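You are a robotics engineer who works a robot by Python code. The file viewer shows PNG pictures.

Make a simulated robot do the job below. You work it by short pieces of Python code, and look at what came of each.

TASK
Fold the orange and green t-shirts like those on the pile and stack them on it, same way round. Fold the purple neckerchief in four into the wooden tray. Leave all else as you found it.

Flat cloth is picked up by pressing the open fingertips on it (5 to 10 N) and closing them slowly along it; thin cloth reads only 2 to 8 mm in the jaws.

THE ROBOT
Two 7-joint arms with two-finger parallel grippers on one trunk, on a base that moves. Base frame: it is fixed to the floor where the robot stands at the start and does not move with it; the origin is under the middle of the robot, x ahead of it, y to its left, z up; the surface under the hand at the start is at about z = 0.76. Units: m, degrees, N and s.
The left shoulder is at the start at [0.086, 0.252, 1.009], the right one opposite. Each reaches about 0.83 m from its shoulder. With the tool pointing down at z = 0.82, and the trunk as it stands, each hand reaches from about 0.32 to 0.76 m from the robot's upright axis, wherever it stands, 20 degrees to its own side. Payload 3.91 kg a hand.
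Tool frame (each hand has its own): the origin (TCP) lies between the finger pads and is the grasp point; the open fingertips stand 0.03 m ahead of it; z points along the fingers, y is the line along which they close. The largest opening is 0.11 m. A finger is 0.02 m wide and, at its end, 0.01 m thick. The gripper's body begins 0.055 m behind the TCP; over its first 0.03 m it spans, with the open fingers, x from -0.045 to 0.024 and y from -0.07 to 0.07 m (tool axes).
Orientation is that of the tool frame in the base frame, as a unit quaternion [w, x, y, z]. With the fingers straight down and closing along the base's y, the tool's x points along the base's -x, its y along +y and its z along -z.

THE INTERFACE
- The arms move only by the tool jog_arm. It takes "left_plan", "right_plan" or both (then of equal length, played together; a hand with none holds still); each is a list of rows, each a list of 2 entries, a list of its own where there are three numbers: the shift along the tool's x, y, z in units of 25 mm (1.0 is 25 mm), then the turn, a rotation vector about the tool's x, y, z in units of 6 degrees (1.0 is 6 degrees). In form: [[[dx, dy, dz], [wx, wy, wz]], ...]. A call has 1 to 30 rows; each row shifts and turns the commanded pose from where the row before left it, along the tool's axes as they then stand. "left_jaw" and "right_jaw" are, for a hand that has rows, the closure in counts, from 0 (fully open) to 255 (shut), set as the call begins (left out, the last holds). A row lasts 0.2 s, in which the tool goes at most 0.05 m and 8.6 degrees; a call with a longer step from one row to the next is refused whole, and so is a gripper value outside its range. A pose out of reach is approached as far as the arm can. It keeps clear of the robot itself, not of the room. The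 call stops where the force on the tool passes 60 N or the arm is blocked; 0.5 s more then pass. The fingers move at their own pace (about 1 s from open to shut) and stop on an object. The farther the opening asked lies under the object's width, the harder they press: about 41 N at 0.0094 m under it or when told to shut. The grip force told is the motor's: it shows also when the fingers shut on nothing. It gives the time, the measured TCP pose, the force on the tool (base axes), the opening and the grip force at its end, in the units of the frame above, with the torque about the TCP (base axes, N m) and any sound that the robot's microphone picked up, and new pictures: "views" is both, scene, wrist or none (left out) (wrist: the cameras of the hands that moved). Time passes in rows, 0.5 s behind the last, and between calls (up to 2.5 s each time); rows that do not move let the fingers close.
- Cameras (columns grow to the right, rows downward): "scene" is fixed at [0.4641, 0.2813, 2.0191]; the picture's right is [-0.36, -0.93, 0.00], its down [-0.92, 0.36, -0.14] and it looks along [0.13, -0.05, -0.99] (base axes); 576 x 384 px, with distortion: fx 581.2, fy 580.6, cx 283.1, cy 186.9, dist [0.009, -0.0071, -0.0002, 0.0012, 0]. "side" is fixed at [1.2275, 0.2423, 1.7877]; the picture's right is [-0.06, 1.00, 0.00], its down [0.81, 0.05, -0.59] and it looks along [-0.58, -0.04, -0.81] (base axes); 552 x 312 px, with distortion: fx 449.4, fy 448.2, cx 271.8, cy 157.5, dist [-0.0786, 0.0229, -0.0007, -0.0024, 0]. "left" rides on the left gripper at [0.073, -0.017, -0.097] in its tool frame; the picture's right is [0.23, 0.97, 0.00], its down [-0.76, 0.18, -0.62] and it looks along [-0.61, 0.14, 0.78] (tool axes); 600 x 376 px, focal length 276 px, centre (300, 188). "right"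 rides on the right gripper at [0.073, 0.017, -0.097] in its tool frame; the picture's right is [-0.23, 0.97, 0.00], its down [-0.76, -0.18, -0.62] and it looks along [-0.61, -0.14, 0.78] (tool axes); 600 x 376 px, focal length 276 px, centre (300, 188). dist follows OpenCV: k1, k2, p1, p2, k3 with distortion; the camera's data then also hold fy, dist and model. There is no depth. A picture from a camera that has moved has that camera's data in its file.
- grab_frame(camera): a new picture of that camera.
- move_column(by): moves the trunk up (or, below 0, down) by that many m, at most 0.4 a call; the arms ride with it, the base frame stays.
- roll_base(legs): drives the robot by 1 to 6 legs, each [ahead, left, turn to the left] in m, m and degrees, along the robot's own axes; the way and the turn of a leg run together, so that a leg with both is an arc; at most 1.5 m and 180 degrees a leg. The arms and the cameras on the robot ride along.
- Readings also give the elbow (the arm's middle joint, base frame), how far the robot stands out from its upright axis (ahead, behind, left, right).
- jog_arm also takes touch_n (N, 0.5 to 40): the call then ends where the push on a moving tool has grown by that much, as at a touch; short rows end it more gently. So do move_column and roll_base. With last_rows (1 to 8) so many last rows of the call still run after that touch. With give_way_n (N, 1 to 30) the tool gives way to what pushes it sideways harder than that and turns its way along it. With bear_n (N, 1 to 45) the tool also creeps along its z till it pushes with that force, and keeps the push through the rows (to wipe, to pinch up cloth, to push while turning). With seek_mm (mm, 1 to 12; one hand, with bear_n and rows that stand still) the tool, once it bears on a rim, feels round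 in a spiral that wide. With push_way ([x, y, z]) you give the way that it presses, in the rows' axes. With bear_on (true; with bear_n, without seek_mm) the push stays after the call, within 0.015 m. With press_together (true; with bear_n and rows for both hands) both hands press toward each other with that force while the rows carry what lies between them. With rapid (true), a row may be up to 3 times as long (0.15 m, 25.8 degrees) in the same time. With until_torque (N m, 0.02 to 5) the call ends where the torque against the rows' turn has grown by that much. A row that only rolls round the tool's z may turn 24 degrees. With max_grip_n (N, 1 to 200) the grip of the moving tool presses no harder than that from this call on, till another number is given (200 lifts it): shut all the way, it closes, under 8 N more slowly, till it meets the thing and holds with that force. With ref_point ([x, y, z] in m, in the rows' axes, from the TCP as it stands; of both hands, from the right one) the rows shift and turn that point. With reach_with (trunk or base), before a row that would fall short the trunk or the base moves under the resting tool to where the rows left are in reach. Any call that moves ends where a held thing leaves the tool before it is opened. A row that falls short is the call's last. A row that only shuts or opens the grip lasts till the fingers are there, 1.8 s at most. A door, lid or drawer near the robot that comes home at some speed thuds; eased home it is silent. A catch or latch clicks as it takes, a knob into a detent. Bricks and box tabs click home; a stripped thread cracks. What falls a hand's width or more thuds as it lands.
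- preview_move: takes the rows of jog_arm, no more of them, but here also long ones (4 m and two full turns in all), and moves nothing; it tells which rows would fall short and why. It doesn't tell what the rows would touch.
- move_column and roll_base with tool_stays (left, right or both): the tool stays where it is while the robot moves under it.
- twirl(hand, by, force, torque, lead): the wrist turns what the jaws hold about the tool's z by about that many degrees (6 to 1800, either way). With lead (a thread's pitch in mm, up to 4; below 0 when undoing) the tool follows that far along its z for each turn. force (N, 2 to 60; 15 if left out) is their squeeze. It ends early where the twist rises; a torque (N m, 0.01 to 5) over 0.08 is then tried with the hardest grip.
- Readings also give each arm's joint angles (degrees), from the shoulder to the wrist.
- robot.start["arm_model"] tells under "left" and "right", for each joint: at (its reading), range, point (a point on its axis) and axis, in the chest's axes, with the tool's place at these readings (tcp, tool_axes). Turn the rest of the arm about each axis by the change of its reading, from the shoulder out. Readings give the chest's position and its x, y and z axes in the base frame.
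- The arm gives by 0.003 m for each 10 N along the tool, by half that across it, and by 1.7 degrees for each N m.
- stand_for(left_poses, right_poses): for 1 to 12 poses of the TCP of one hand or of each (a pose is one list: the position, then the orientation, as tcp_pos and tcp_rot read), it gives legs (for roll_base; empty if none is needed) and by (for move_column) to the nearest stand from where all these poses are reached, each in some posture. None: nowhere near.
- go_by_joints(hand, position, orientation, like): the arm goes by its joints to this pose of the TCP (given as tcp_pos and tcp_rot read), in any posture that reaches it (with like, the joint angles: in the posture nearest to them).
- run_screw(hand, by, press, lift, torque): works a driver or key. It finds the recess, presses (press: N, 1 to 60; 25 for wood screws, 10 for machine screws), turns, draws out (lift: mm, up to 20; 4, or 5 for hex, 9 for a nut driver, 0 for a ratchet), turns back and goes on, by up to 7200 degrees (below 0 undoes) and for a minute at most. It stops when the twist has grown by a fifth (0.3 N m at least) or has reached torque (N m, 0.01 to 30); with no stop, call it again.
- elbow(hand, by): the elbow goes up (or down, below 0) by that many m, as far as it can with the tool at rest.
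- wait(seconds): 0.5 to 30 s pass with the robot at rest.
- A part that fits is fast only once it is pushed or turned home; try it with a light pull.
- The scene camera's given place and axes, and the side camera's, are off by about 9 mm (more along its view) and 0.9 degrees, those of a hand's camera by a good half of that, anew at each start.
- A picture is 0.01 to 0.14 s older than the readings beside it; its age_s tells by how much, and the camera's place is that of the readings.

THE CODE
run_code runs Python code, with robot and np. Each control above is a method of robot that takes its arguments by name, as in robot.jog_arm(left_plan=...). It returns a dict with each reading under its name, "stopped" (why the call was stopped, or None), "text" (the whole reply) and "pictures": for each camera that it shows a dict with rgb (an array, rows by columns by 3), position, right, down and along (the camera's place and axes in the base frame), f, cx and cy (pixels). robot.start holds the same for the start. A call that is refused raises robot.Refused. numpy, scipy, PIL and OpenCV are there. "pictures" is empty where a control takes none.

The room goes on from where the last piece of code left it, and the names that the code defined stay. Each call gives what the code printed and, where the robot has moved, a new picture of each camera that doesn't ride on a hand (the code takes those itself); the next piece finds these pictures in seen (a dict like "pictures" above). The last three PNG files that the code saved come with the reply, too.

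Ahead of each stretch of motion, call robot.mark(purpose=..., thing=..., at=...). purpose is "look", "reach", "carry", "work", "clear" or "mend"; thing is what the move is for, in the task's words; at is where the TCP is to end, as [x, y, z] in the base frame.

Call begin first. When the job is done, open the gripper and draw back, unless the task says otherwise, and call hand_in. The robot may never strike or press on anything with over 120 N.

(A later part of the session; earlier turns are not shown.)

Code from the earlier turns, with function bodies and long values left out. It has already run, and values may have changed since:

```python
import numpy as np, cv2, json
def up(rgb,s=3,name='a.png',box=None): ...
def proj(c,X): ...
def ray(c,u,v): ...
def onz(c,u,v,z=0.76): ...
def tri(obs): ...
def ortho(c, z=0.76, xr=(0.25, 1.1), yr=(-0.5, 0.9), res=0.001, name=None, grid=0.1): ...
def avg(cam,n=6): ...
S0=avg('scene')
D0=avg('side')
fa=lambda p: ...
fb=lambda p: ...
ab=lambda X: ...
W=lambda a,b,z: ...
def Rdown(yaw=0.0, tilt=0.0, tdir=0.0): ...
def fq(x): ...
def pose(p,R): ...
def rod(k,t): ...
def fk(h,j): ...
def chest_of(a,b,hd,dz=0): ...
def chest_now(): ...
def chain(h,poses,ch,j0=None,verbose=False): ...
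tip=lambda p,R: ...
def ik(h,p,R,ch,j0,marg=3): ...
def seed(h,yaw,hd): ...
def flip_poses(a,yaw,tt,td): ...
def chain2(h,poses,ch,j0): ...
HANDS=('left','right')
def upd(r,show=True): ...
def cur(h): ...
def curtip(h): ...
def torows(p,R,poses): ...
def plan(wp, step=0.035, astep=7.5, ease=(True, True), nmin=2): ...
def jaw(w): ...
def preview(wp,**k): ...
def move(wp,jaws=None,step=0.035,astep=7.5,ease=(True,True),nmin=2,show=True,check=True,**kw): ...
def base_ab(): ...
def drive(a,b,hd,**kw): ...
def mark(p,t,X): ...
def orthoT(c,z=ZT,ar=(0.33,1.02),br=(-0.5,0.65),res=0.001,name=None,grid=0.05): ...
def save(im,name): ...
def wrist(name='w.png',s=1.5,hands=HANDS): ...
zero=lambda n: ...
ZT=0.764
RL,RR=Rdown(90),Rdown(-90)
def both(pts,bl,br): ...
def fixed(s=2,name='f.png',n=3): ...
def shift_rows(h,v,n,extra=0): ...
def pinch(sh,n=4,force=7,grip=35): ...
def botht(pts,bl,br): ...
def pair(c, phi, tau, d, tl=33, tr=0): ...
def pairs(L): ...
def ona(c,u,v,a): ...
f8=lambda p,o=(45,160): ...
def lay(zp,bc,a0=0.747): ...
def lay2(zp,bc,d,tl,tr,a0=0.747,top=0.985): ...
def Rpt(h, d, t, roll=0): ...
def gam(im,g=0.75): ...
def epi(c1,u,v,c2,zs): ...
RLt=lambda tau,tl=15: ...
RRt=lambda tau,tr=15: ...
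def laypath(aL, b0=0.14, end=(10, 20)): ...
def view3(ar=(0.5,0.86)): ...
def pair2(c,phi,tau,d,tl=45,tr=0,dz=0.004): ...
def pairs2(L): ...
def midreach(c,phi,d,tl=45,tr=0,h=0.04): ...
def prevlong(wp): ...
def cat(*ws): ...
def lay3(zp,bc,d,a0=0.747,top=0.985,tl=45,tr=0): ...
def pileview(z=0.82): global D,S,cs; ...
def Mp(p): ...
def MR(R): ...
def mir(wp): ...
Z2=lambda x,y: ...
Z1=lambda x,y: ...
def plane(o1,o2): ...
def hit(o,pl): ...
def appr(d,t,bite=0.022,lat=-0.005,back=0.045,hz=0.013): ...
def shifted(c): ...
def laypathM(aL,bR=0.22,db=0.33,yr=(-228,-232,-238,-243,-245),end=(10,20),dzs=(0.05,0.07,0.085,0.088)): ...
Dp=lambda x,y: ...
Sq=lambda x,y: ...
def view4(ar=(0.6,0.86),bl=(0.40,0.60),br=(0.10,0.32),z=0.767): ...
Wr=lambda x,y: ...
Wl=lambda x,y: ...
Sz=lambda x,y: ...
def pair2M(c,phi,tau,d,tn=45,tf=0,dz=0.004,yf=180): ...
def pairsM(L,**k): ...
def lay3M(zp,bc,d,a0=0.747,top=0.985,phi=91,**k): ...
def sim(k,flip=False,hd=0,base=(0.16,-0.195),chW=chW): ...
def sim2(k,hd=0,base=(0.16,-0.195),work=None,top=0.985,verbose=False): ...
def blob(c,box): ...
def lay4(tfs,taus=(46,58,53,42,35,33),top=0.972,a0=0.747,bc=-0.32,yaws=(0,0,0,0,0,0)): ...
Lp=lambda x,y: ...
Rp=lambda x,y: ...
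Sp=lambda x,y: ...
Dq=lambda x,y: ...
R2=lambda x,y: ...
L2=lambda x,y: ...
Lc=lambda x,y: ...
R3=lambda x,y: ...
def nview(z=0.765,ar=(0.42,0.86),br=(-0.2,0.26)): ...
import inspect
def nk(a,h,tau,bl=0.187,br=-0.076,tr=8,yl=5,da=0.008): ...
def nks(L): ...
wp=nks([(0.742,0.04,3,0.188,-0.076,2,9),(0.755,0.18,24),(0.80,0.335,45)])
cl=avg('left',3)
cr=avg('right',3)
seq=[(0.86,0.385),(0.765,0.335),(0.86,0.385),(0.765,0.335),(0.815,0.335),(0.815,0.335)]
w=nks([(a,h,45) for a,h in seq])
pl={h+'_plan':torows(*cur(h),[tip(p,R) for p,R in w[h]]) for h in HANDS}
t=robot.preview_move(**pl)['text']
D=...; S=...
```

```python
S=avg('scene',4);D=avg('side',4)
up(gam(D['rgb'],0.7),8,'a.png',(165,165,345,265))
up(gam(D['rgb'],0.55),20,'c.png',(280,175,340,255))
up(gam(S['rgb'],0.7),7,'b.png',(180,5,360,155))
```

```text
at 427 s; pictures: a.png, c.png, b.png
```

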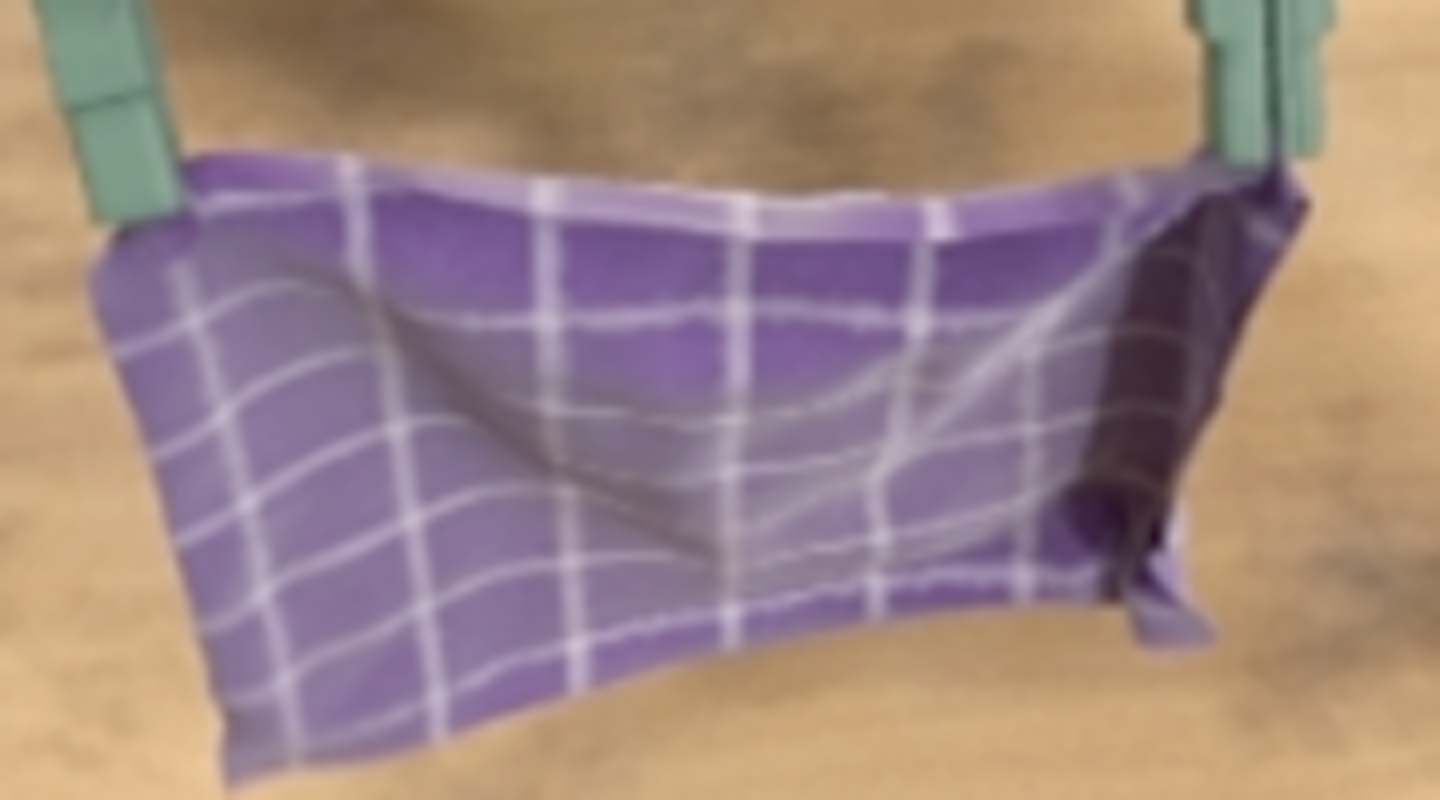

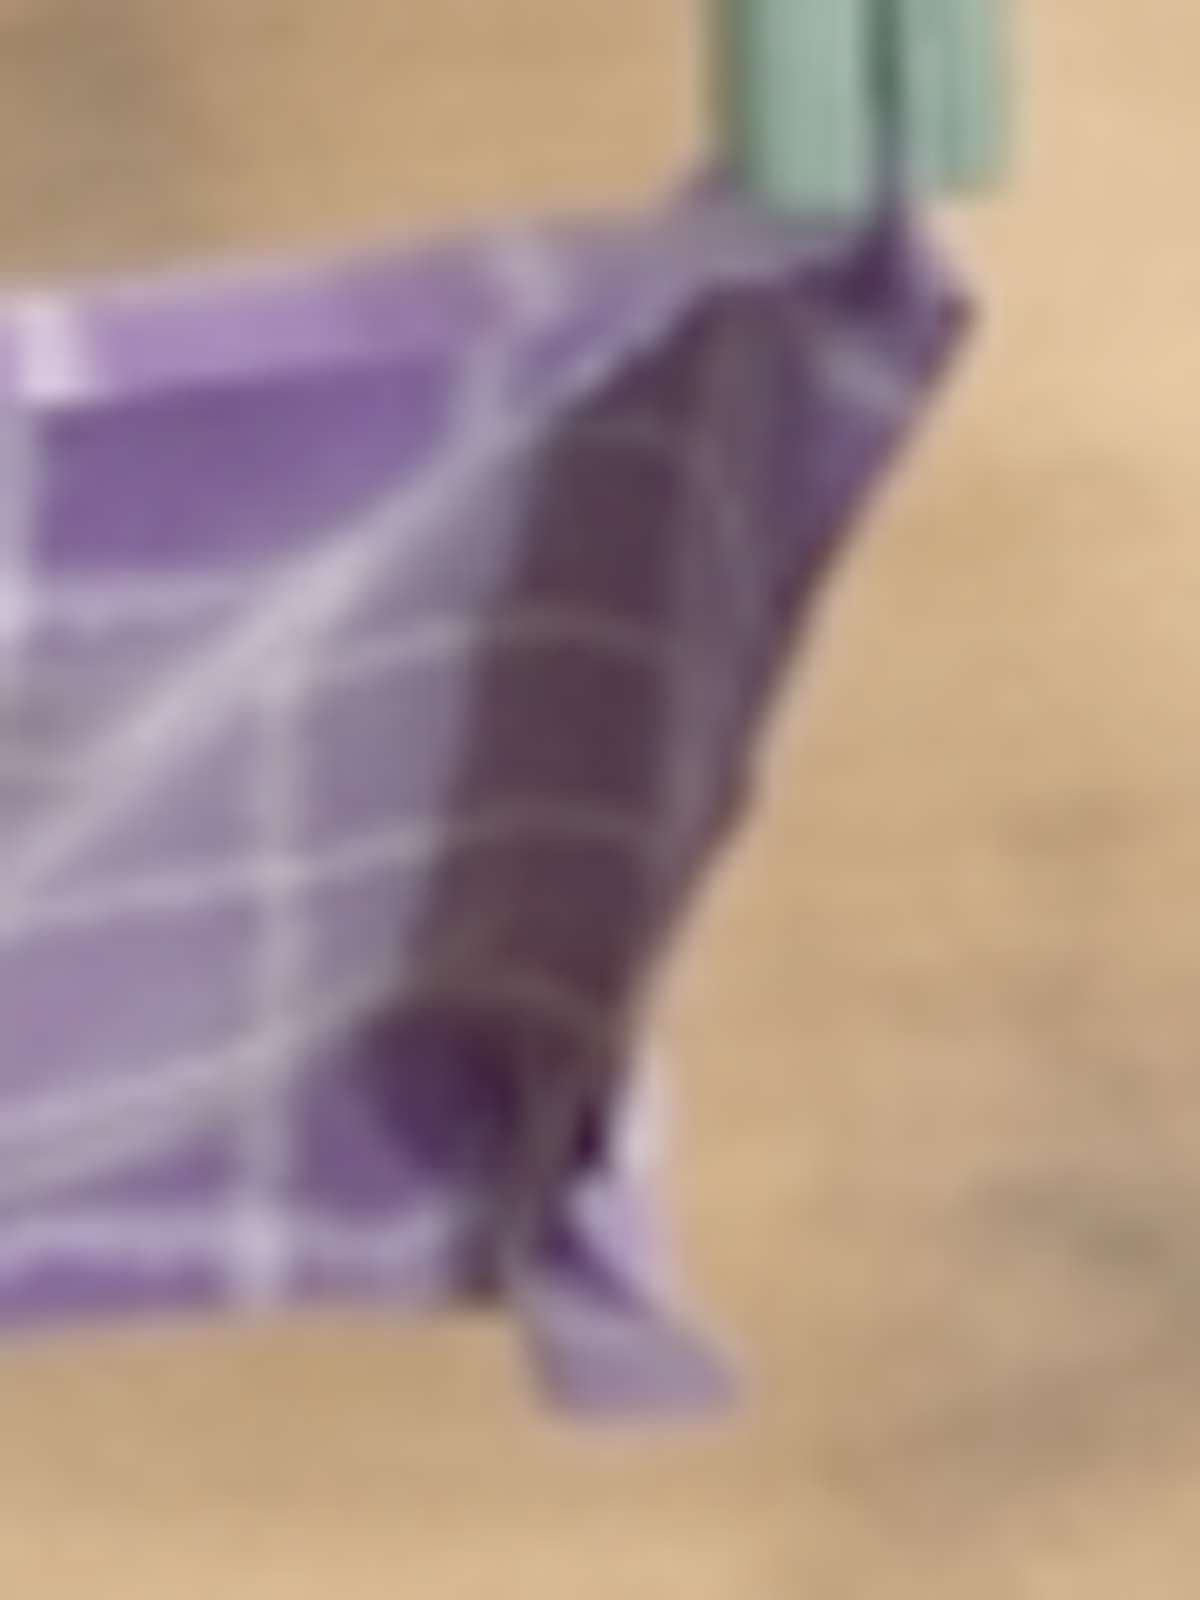

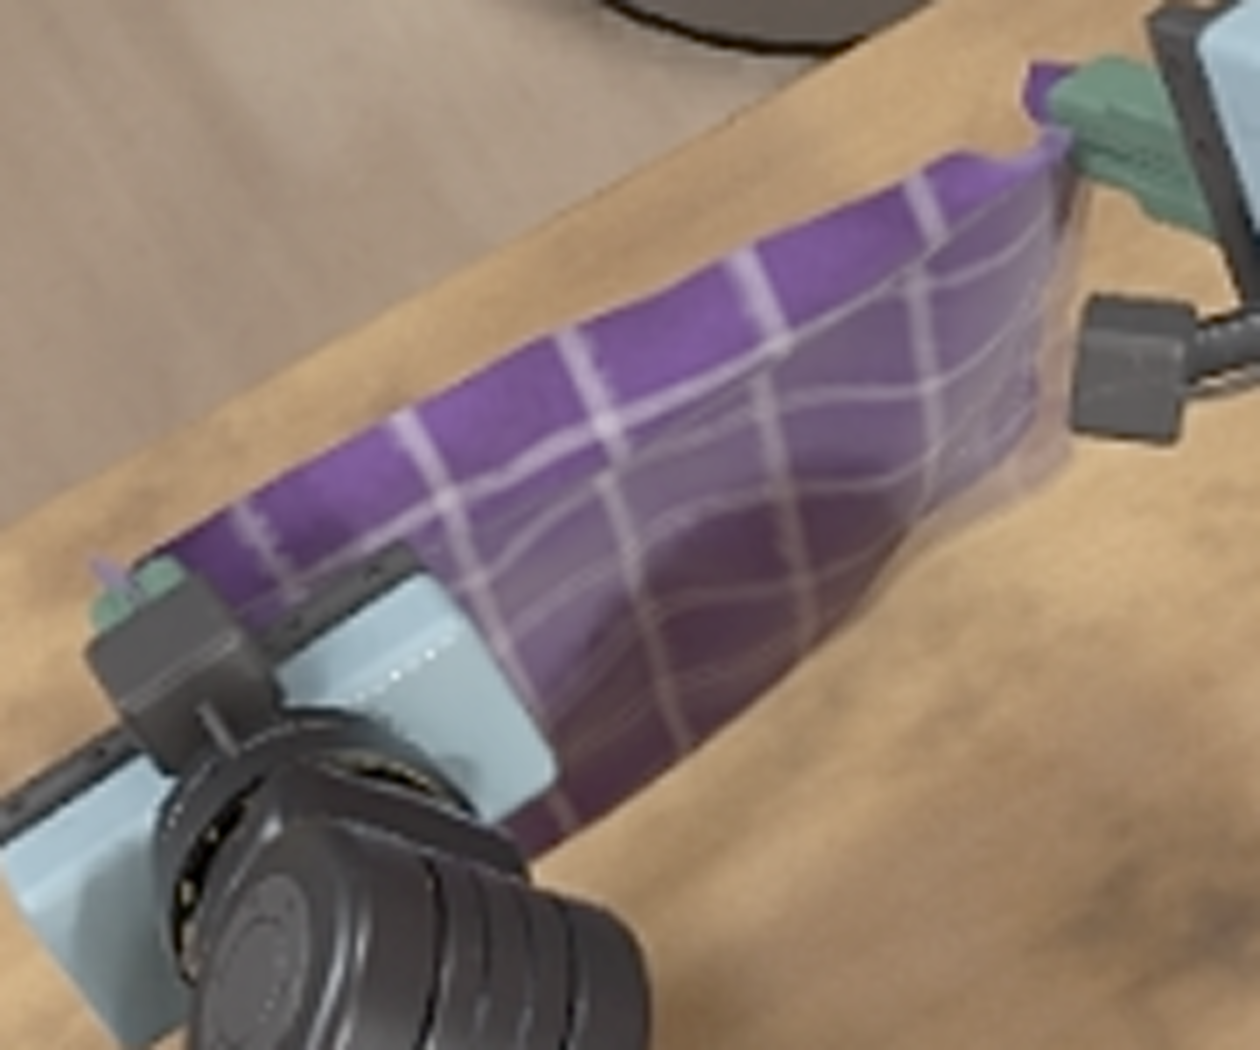

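```python
wp=nks([(0.795,0.285,43),(0.675,0.19,32),(0.555,0.10,18)])
mark('work','purple neckerchief',W(0.555,0.055,ZT+0.12))
move(wp,step=0.025)
S,D=fixed(2.5)
nview()
cs=wrist()
```

```text
t=430.3 stopped=None
 left tip(ab) [0.558  0.1858 0.8641] w 0.0019 g 42 F(ab) [-0.2  0.4  0.6] j [135  47 -86 134 -96  92 -88]
 right tip(ab) [ 0.5507 -0.0744  0.8644] w 0.0017 g 42 F(ab) [0.3 0.6 0.7] j [ 124   36  -76  132 -100   94    3]
  left joints allow a turn about the tool's z of: [80.0, -260.0]
  right joints allow a turn about the tool's z of: [170.0, -170.0]
  stops so far: 1
at 430 s; pictures: scene, side, fd.png, o.png, w.png
```

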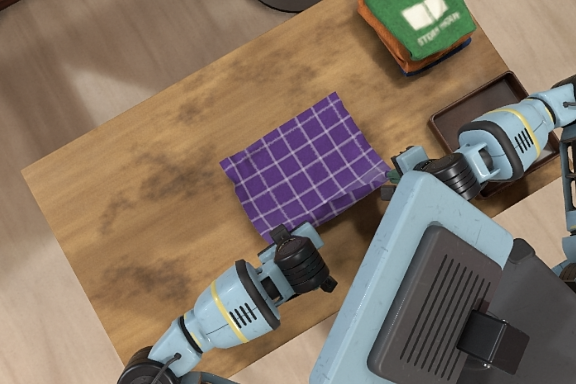

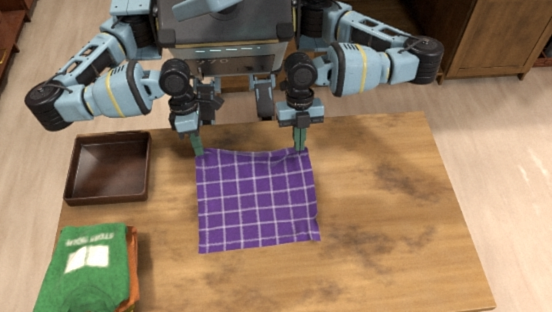

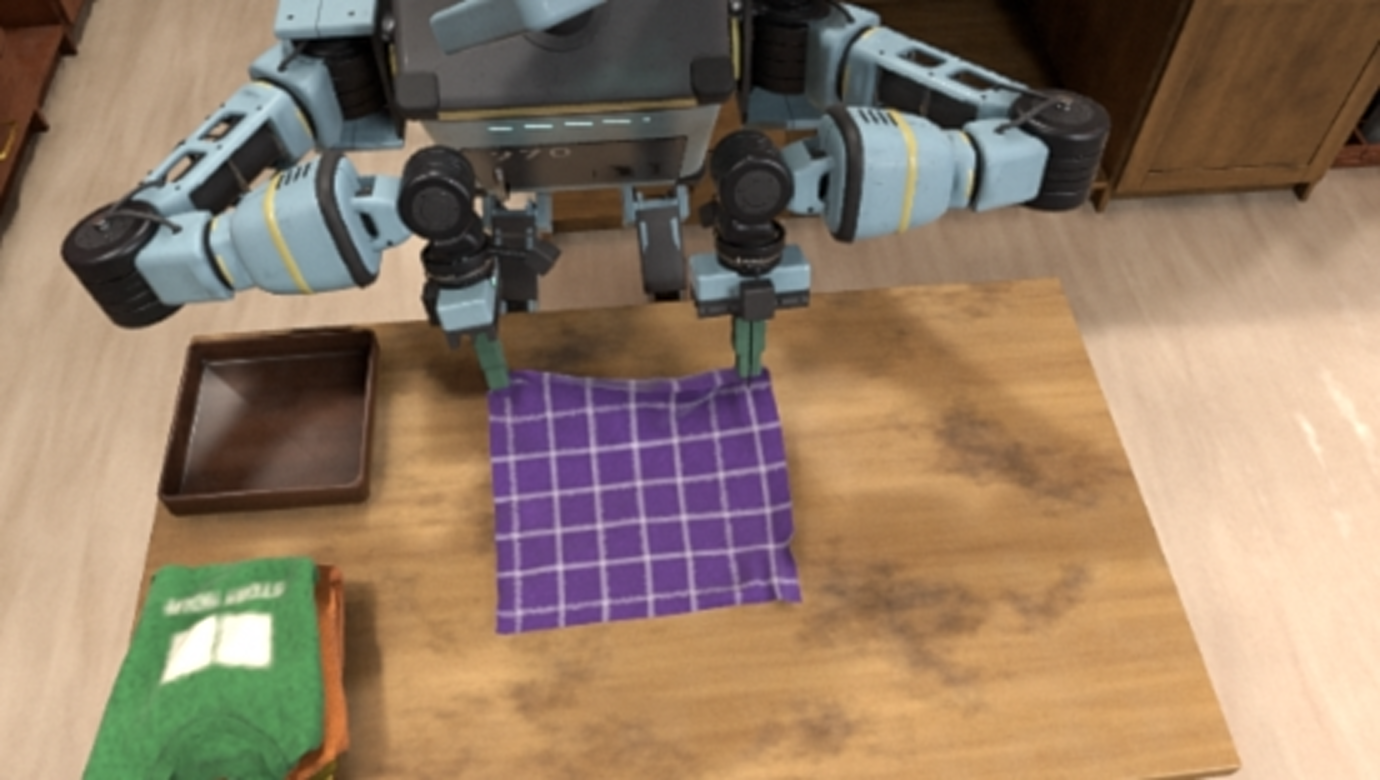

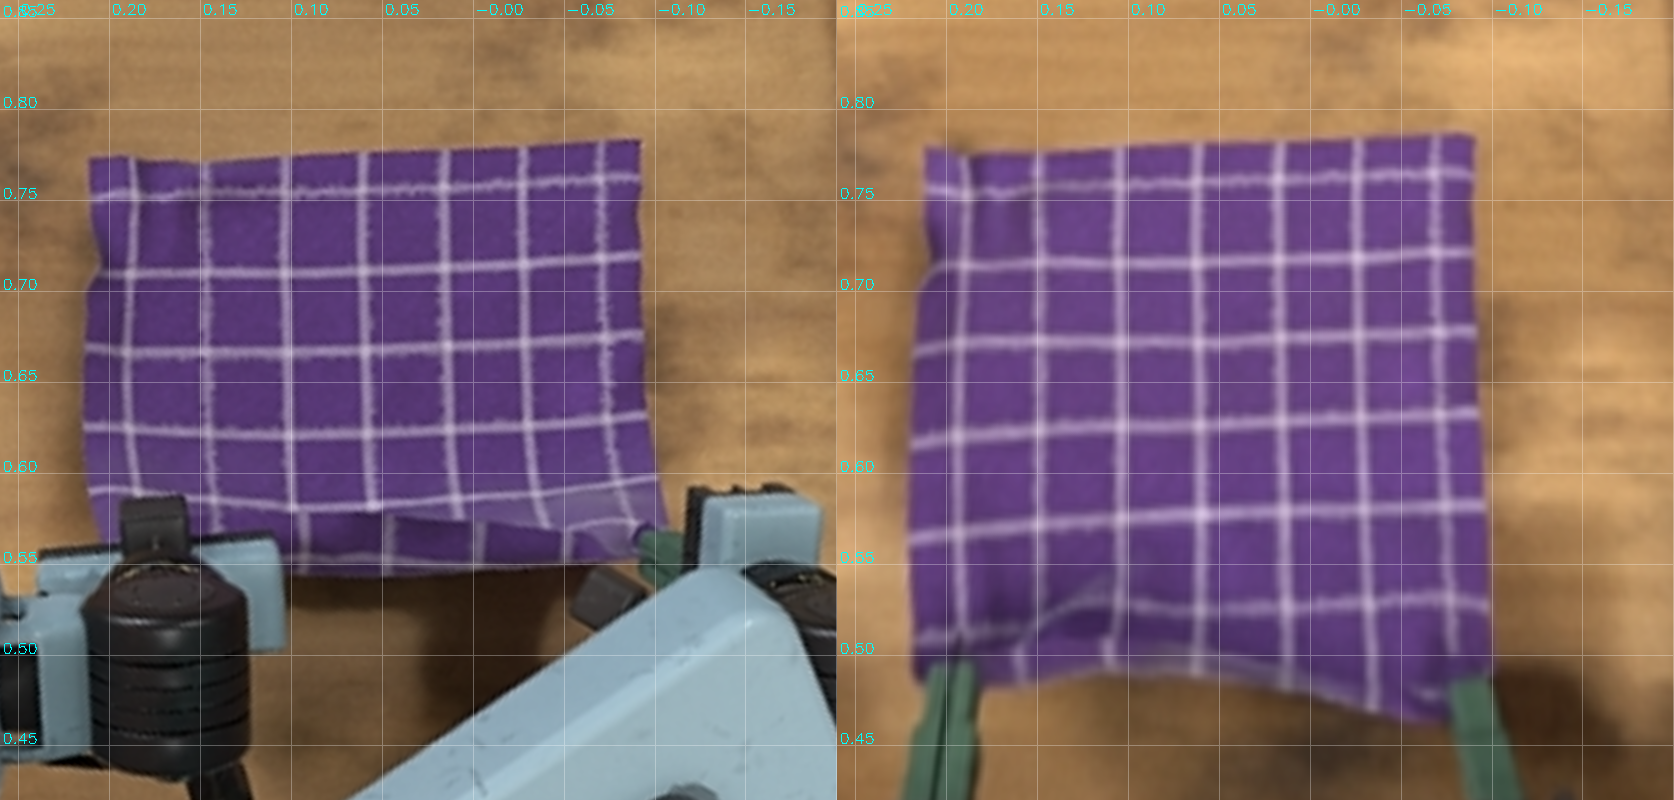

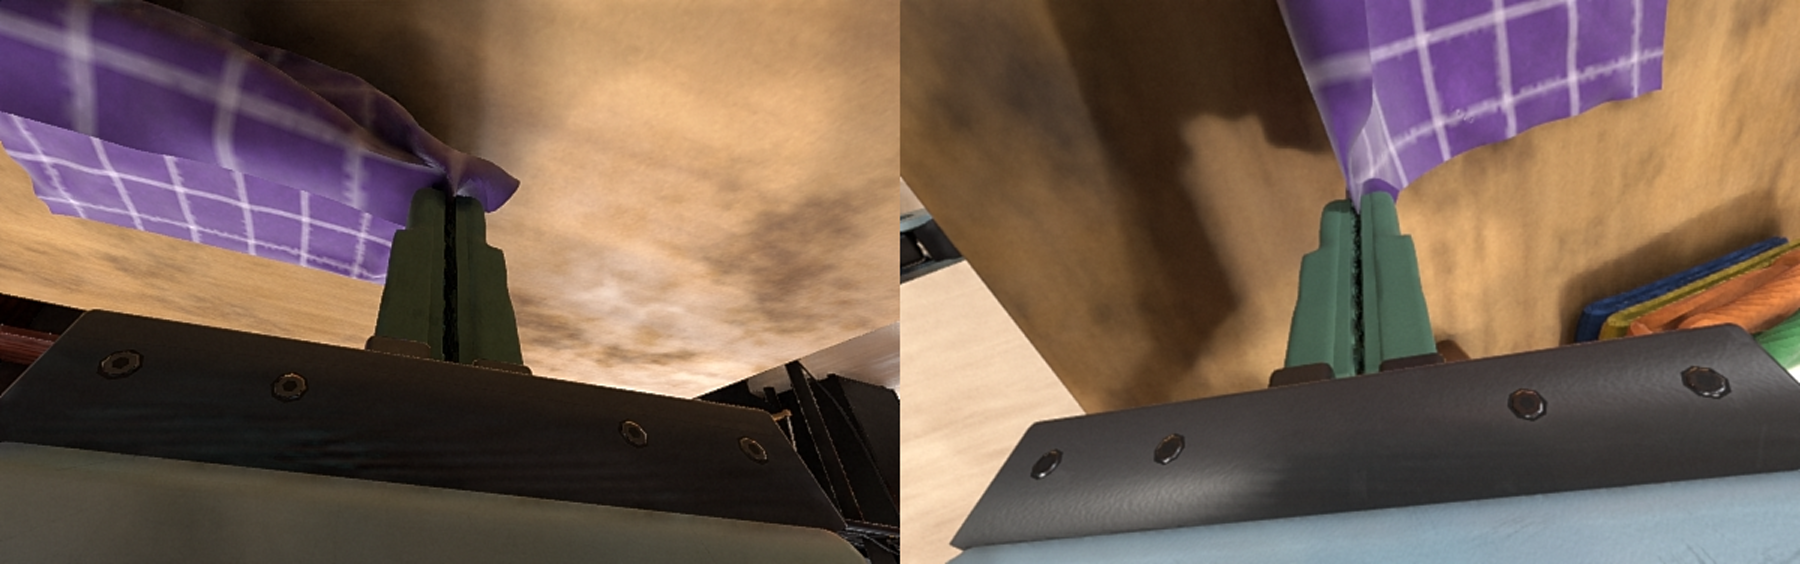

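```python
wp=nks([(0.625,0.112,12,0.186,-0.077,6,7),(0.70,0.08,7,0.185,-0.078,3,9),(0.745,0.035,3,0.184,-0.079,1,11),(0.759,0.010,0,0.184,-0.080,0,11)])
mark('work','purple neckerchief',W(0.759,0.052,ZT+0.04))
move(wp,step=0.02)
S,D=fixed(2.5)
nview(ar=(0.52,0.86))
cs=wrist()
```

```text
t=433.6 stopped=None
 left tip(ab) [0.7636 0.1831 0.7742] w 0.0019 g 41 F(ab) [-0.5  0.5  0.6] j [ 124   23  -90   67  -91   89 -126]
 right tip(ab) [ 0.7557 -0.0801  0.774 ] w 0.0017 g 41 F(ab) [-0.1  0.2  0.6] j [120  14 -83  63 -97  93 -42]
  left joints allow a turn about the tool's z of: [40.0, -290.0]
  right joints allow a turn about the tool's z of: [210.0, -130.0]
  stops so far: 1
at 434 s; pictures: scene, side, fd.png, o.png, w.png
```

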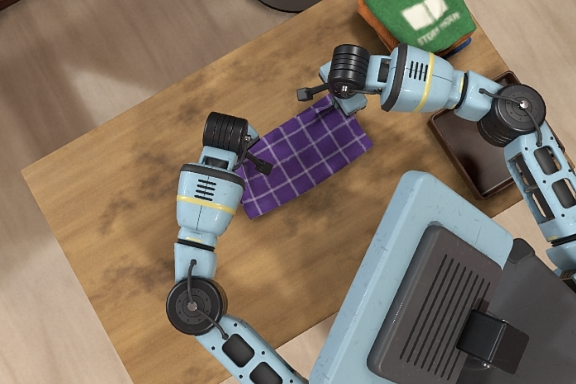

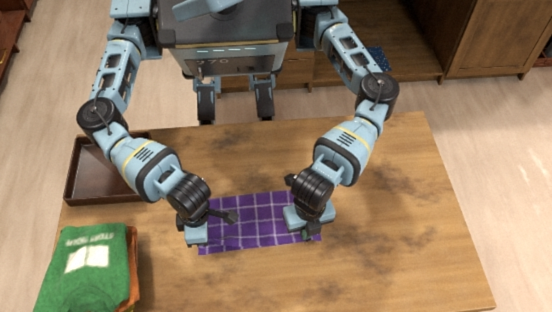

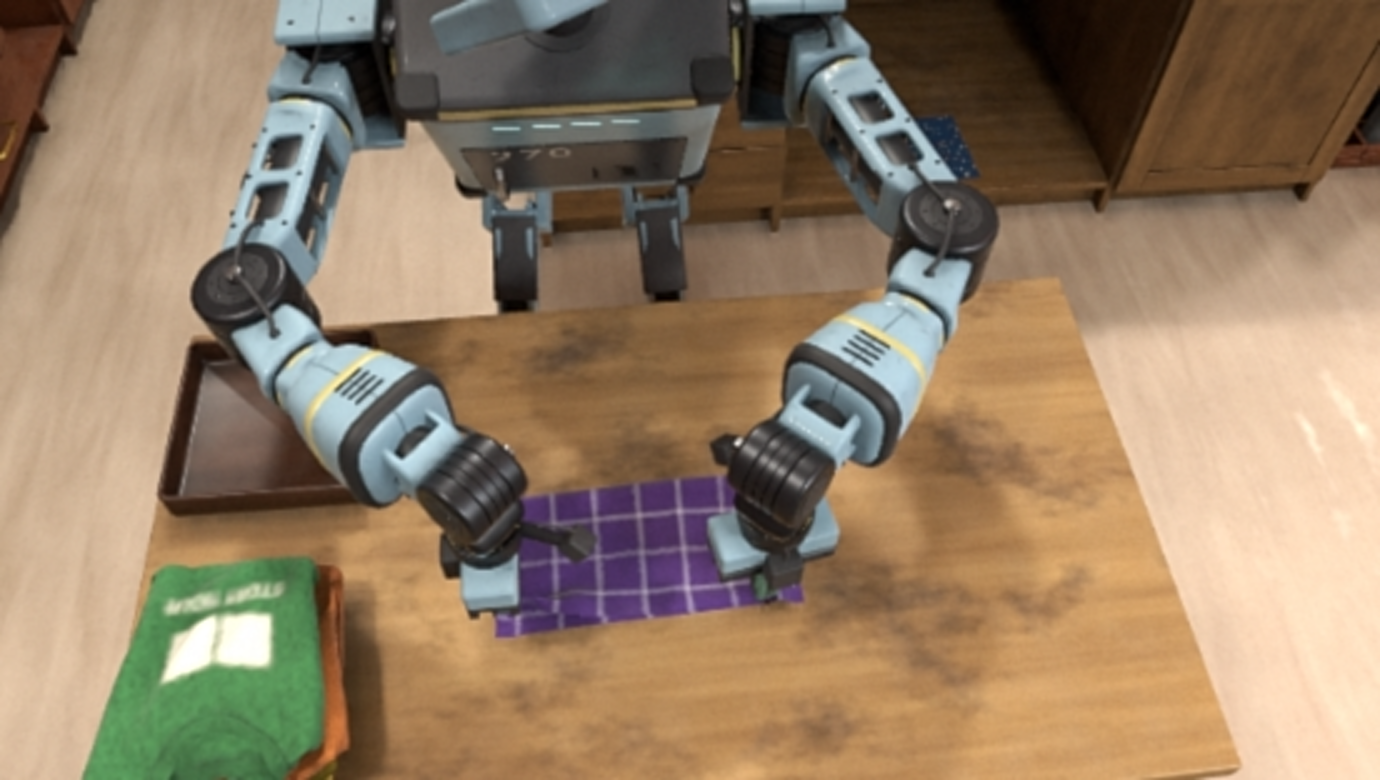

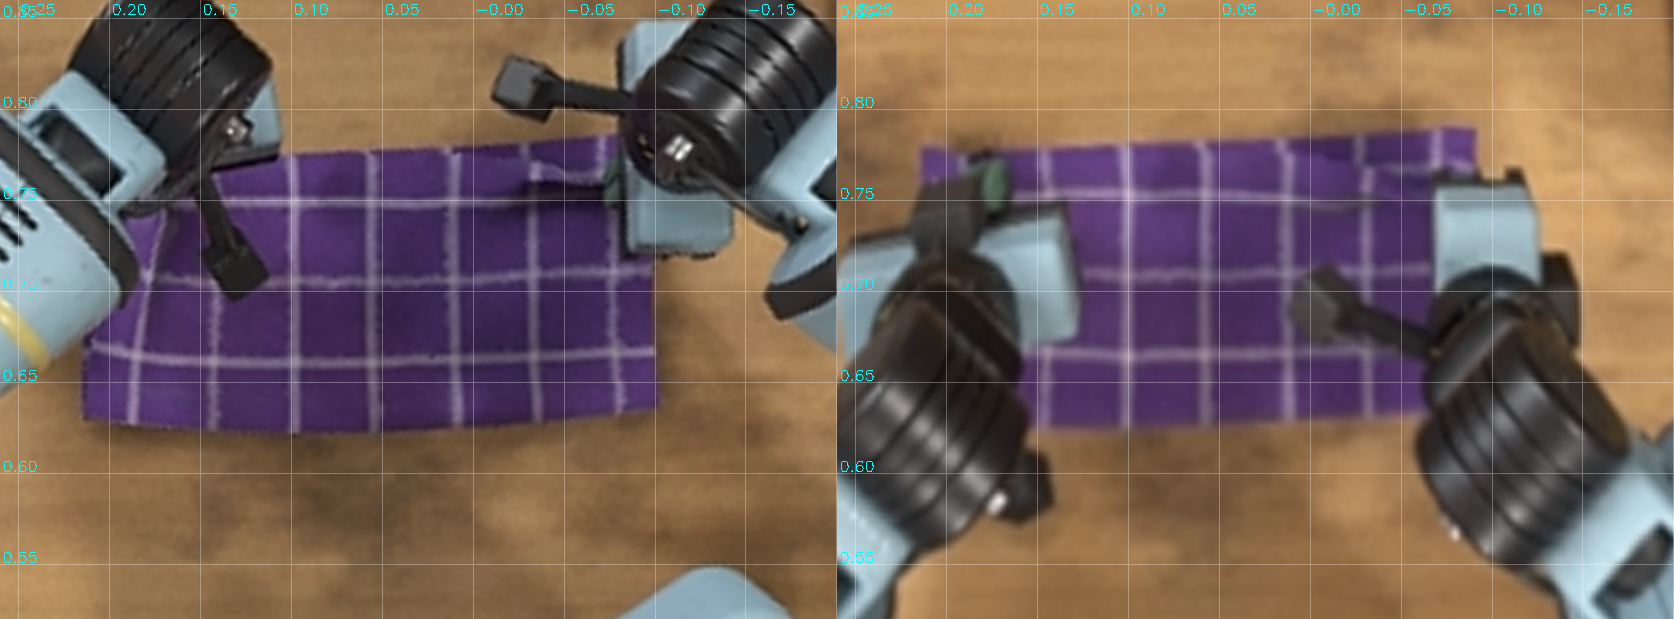

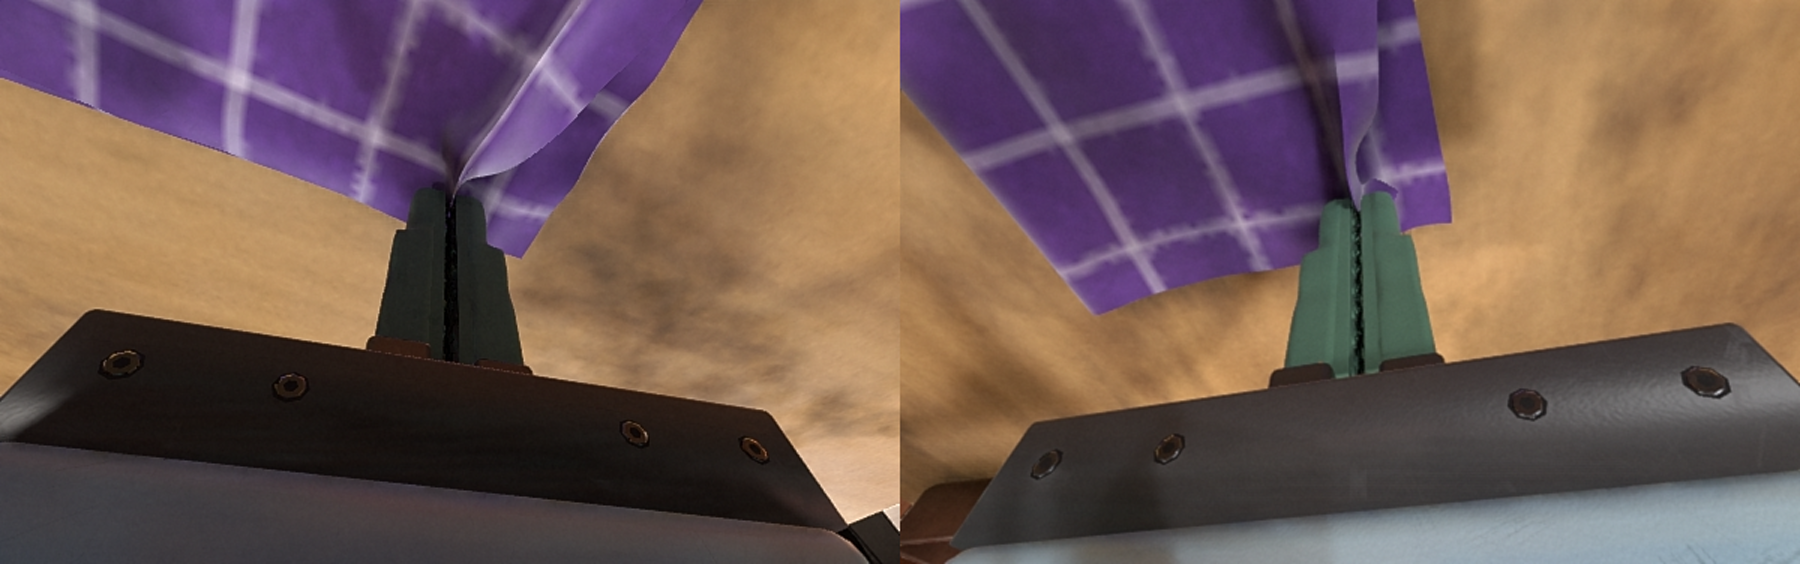

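```python
def tst(wp):
    t=robot.preview_move(**{h+'_plan':torows(*cur(h),[tip(p,R) for p,R in w]) for h,w in wp.items()})['text']
    return t
bm=0.057;an=0.635;af=0.767
for tl in (0,5,10,15,20):
    wp={'left':[(W(0.74,0.19,ZT+0.06),Rdown(10)),(W(0.66,0.15,ZT+0.06),Rdown(5,tl,0)),(W(an,bm+0.03,ZT+0.04),Rdown(0,tl,0)),(W(an,bm,ZT+0.04),Rdown(0,tl,0)),(W(an,bm,ZT),Rdown(0,tl,0))],
        'right':[(W(0.76,-0.08,ZT+0.06),RR),(W(0.76,-0.03,ZT+0.06),Rdown(-135)),(W(af,bm-0.02,ZT+0.04),Rdown(-179)),(W(af,bm,ZT+0.04),Rdown(-180)),(W(af,bm,ZT),Rdown(-180))]}
    print('arr1',tl,tst(wp)[:400])
for tl in (0,5,10,15,20):
    wp={'right':[(W(0.74,-0.08,ZT+0.06),RR),(W(0.66,-0.04,ZT+0.06),Rdown(-45,tl,0)),(W(an,bm-0.03,ZT+0.04),Rdown(0,tl,0)),(W(an,bm,ZT+0.04),Rdown(0,tl,0)),(W(an,bm,ZT),Rdown(0,tl,0))],
        'left':[(W(0.76,0.19,ZT+0.06),Rdown(60)),(W(0.76,0.14,ZT+0.06),Rdown(130)),(W(af,bm+0.02,ZT+0.04),Rdown(179)),(W(af,bm,ZT+0.04),Rdown(180)),(W(af,bm,ZT),Rdown(180))]}
    print('arr2',tl,tst(wp)[:400])
save(np.hstack([orthoT(S0,0.795,ar=(0.34,0.68),br=(-0.50,-0.17),res=0.0004,grid=0.05),orthoT(D0,0.795,ar=(0.34,0.68),br=(-0.50,-0.17),res=0.0004,grid=0.05)]),'o.png')
up(gam(S0['rgb'],0.7),2.5,'a.png');up(gam(D0['rgb'],0.7),2.5,'b.png')
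```

```text
arr1 0 every row is in reach
arr1 5 right hand would fall short: row 4, 5 (row 4: the arm would meet the robot's body; short by 0.009 m and 0.0 degrees; the last pose is in reach with the trunk moved by -0.05 m; with reach_with the robot looks for a place from which the rows are in reach)
arr1 10 right hand would fall short: row 4, 5 (row 4: the arm would meet the robot's body; short by 0.009 m and 0.0 degrees; the last pose is in reach with the trunk moved by -0.05 m; with reach_with the robot looks for a place from which the rows are in reach)
arr1 15 right hand would fall short: row 4, 5 (row 4: the arm would meet the robot's body; short by 0.009 m and 0.0 degrees; the last pose is in reach with the trunk moved by -0.05 m; with reach_with the robot looks for a place from which the rows are in reach)
arr1 20 right hand would fall short: row 4, 5 (row 4: the arm would meet the robot's body; short by 0.009 m and 0.0 degrees; the last pose is in reach with the trunk moved by -0.05 m; with reach_with the robot looks for a place from which the rows are in reach)
arr2 0 left hand would fall short: row 4, 5 (row 4: the arm would meet the other arm; short by 0.005 m and 0.0 degrees; another posture of the arm reaches the last pose; with reach_with the robot looks for a place from which the rows are in reach)
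arr2 5 every row is in reach
arr2 10 every row is in reach
arr2 15 every row is in reach
arr2 20 every row is in reach
at 434 s; pictures: scene, side, o.png, a.png, b.png
```

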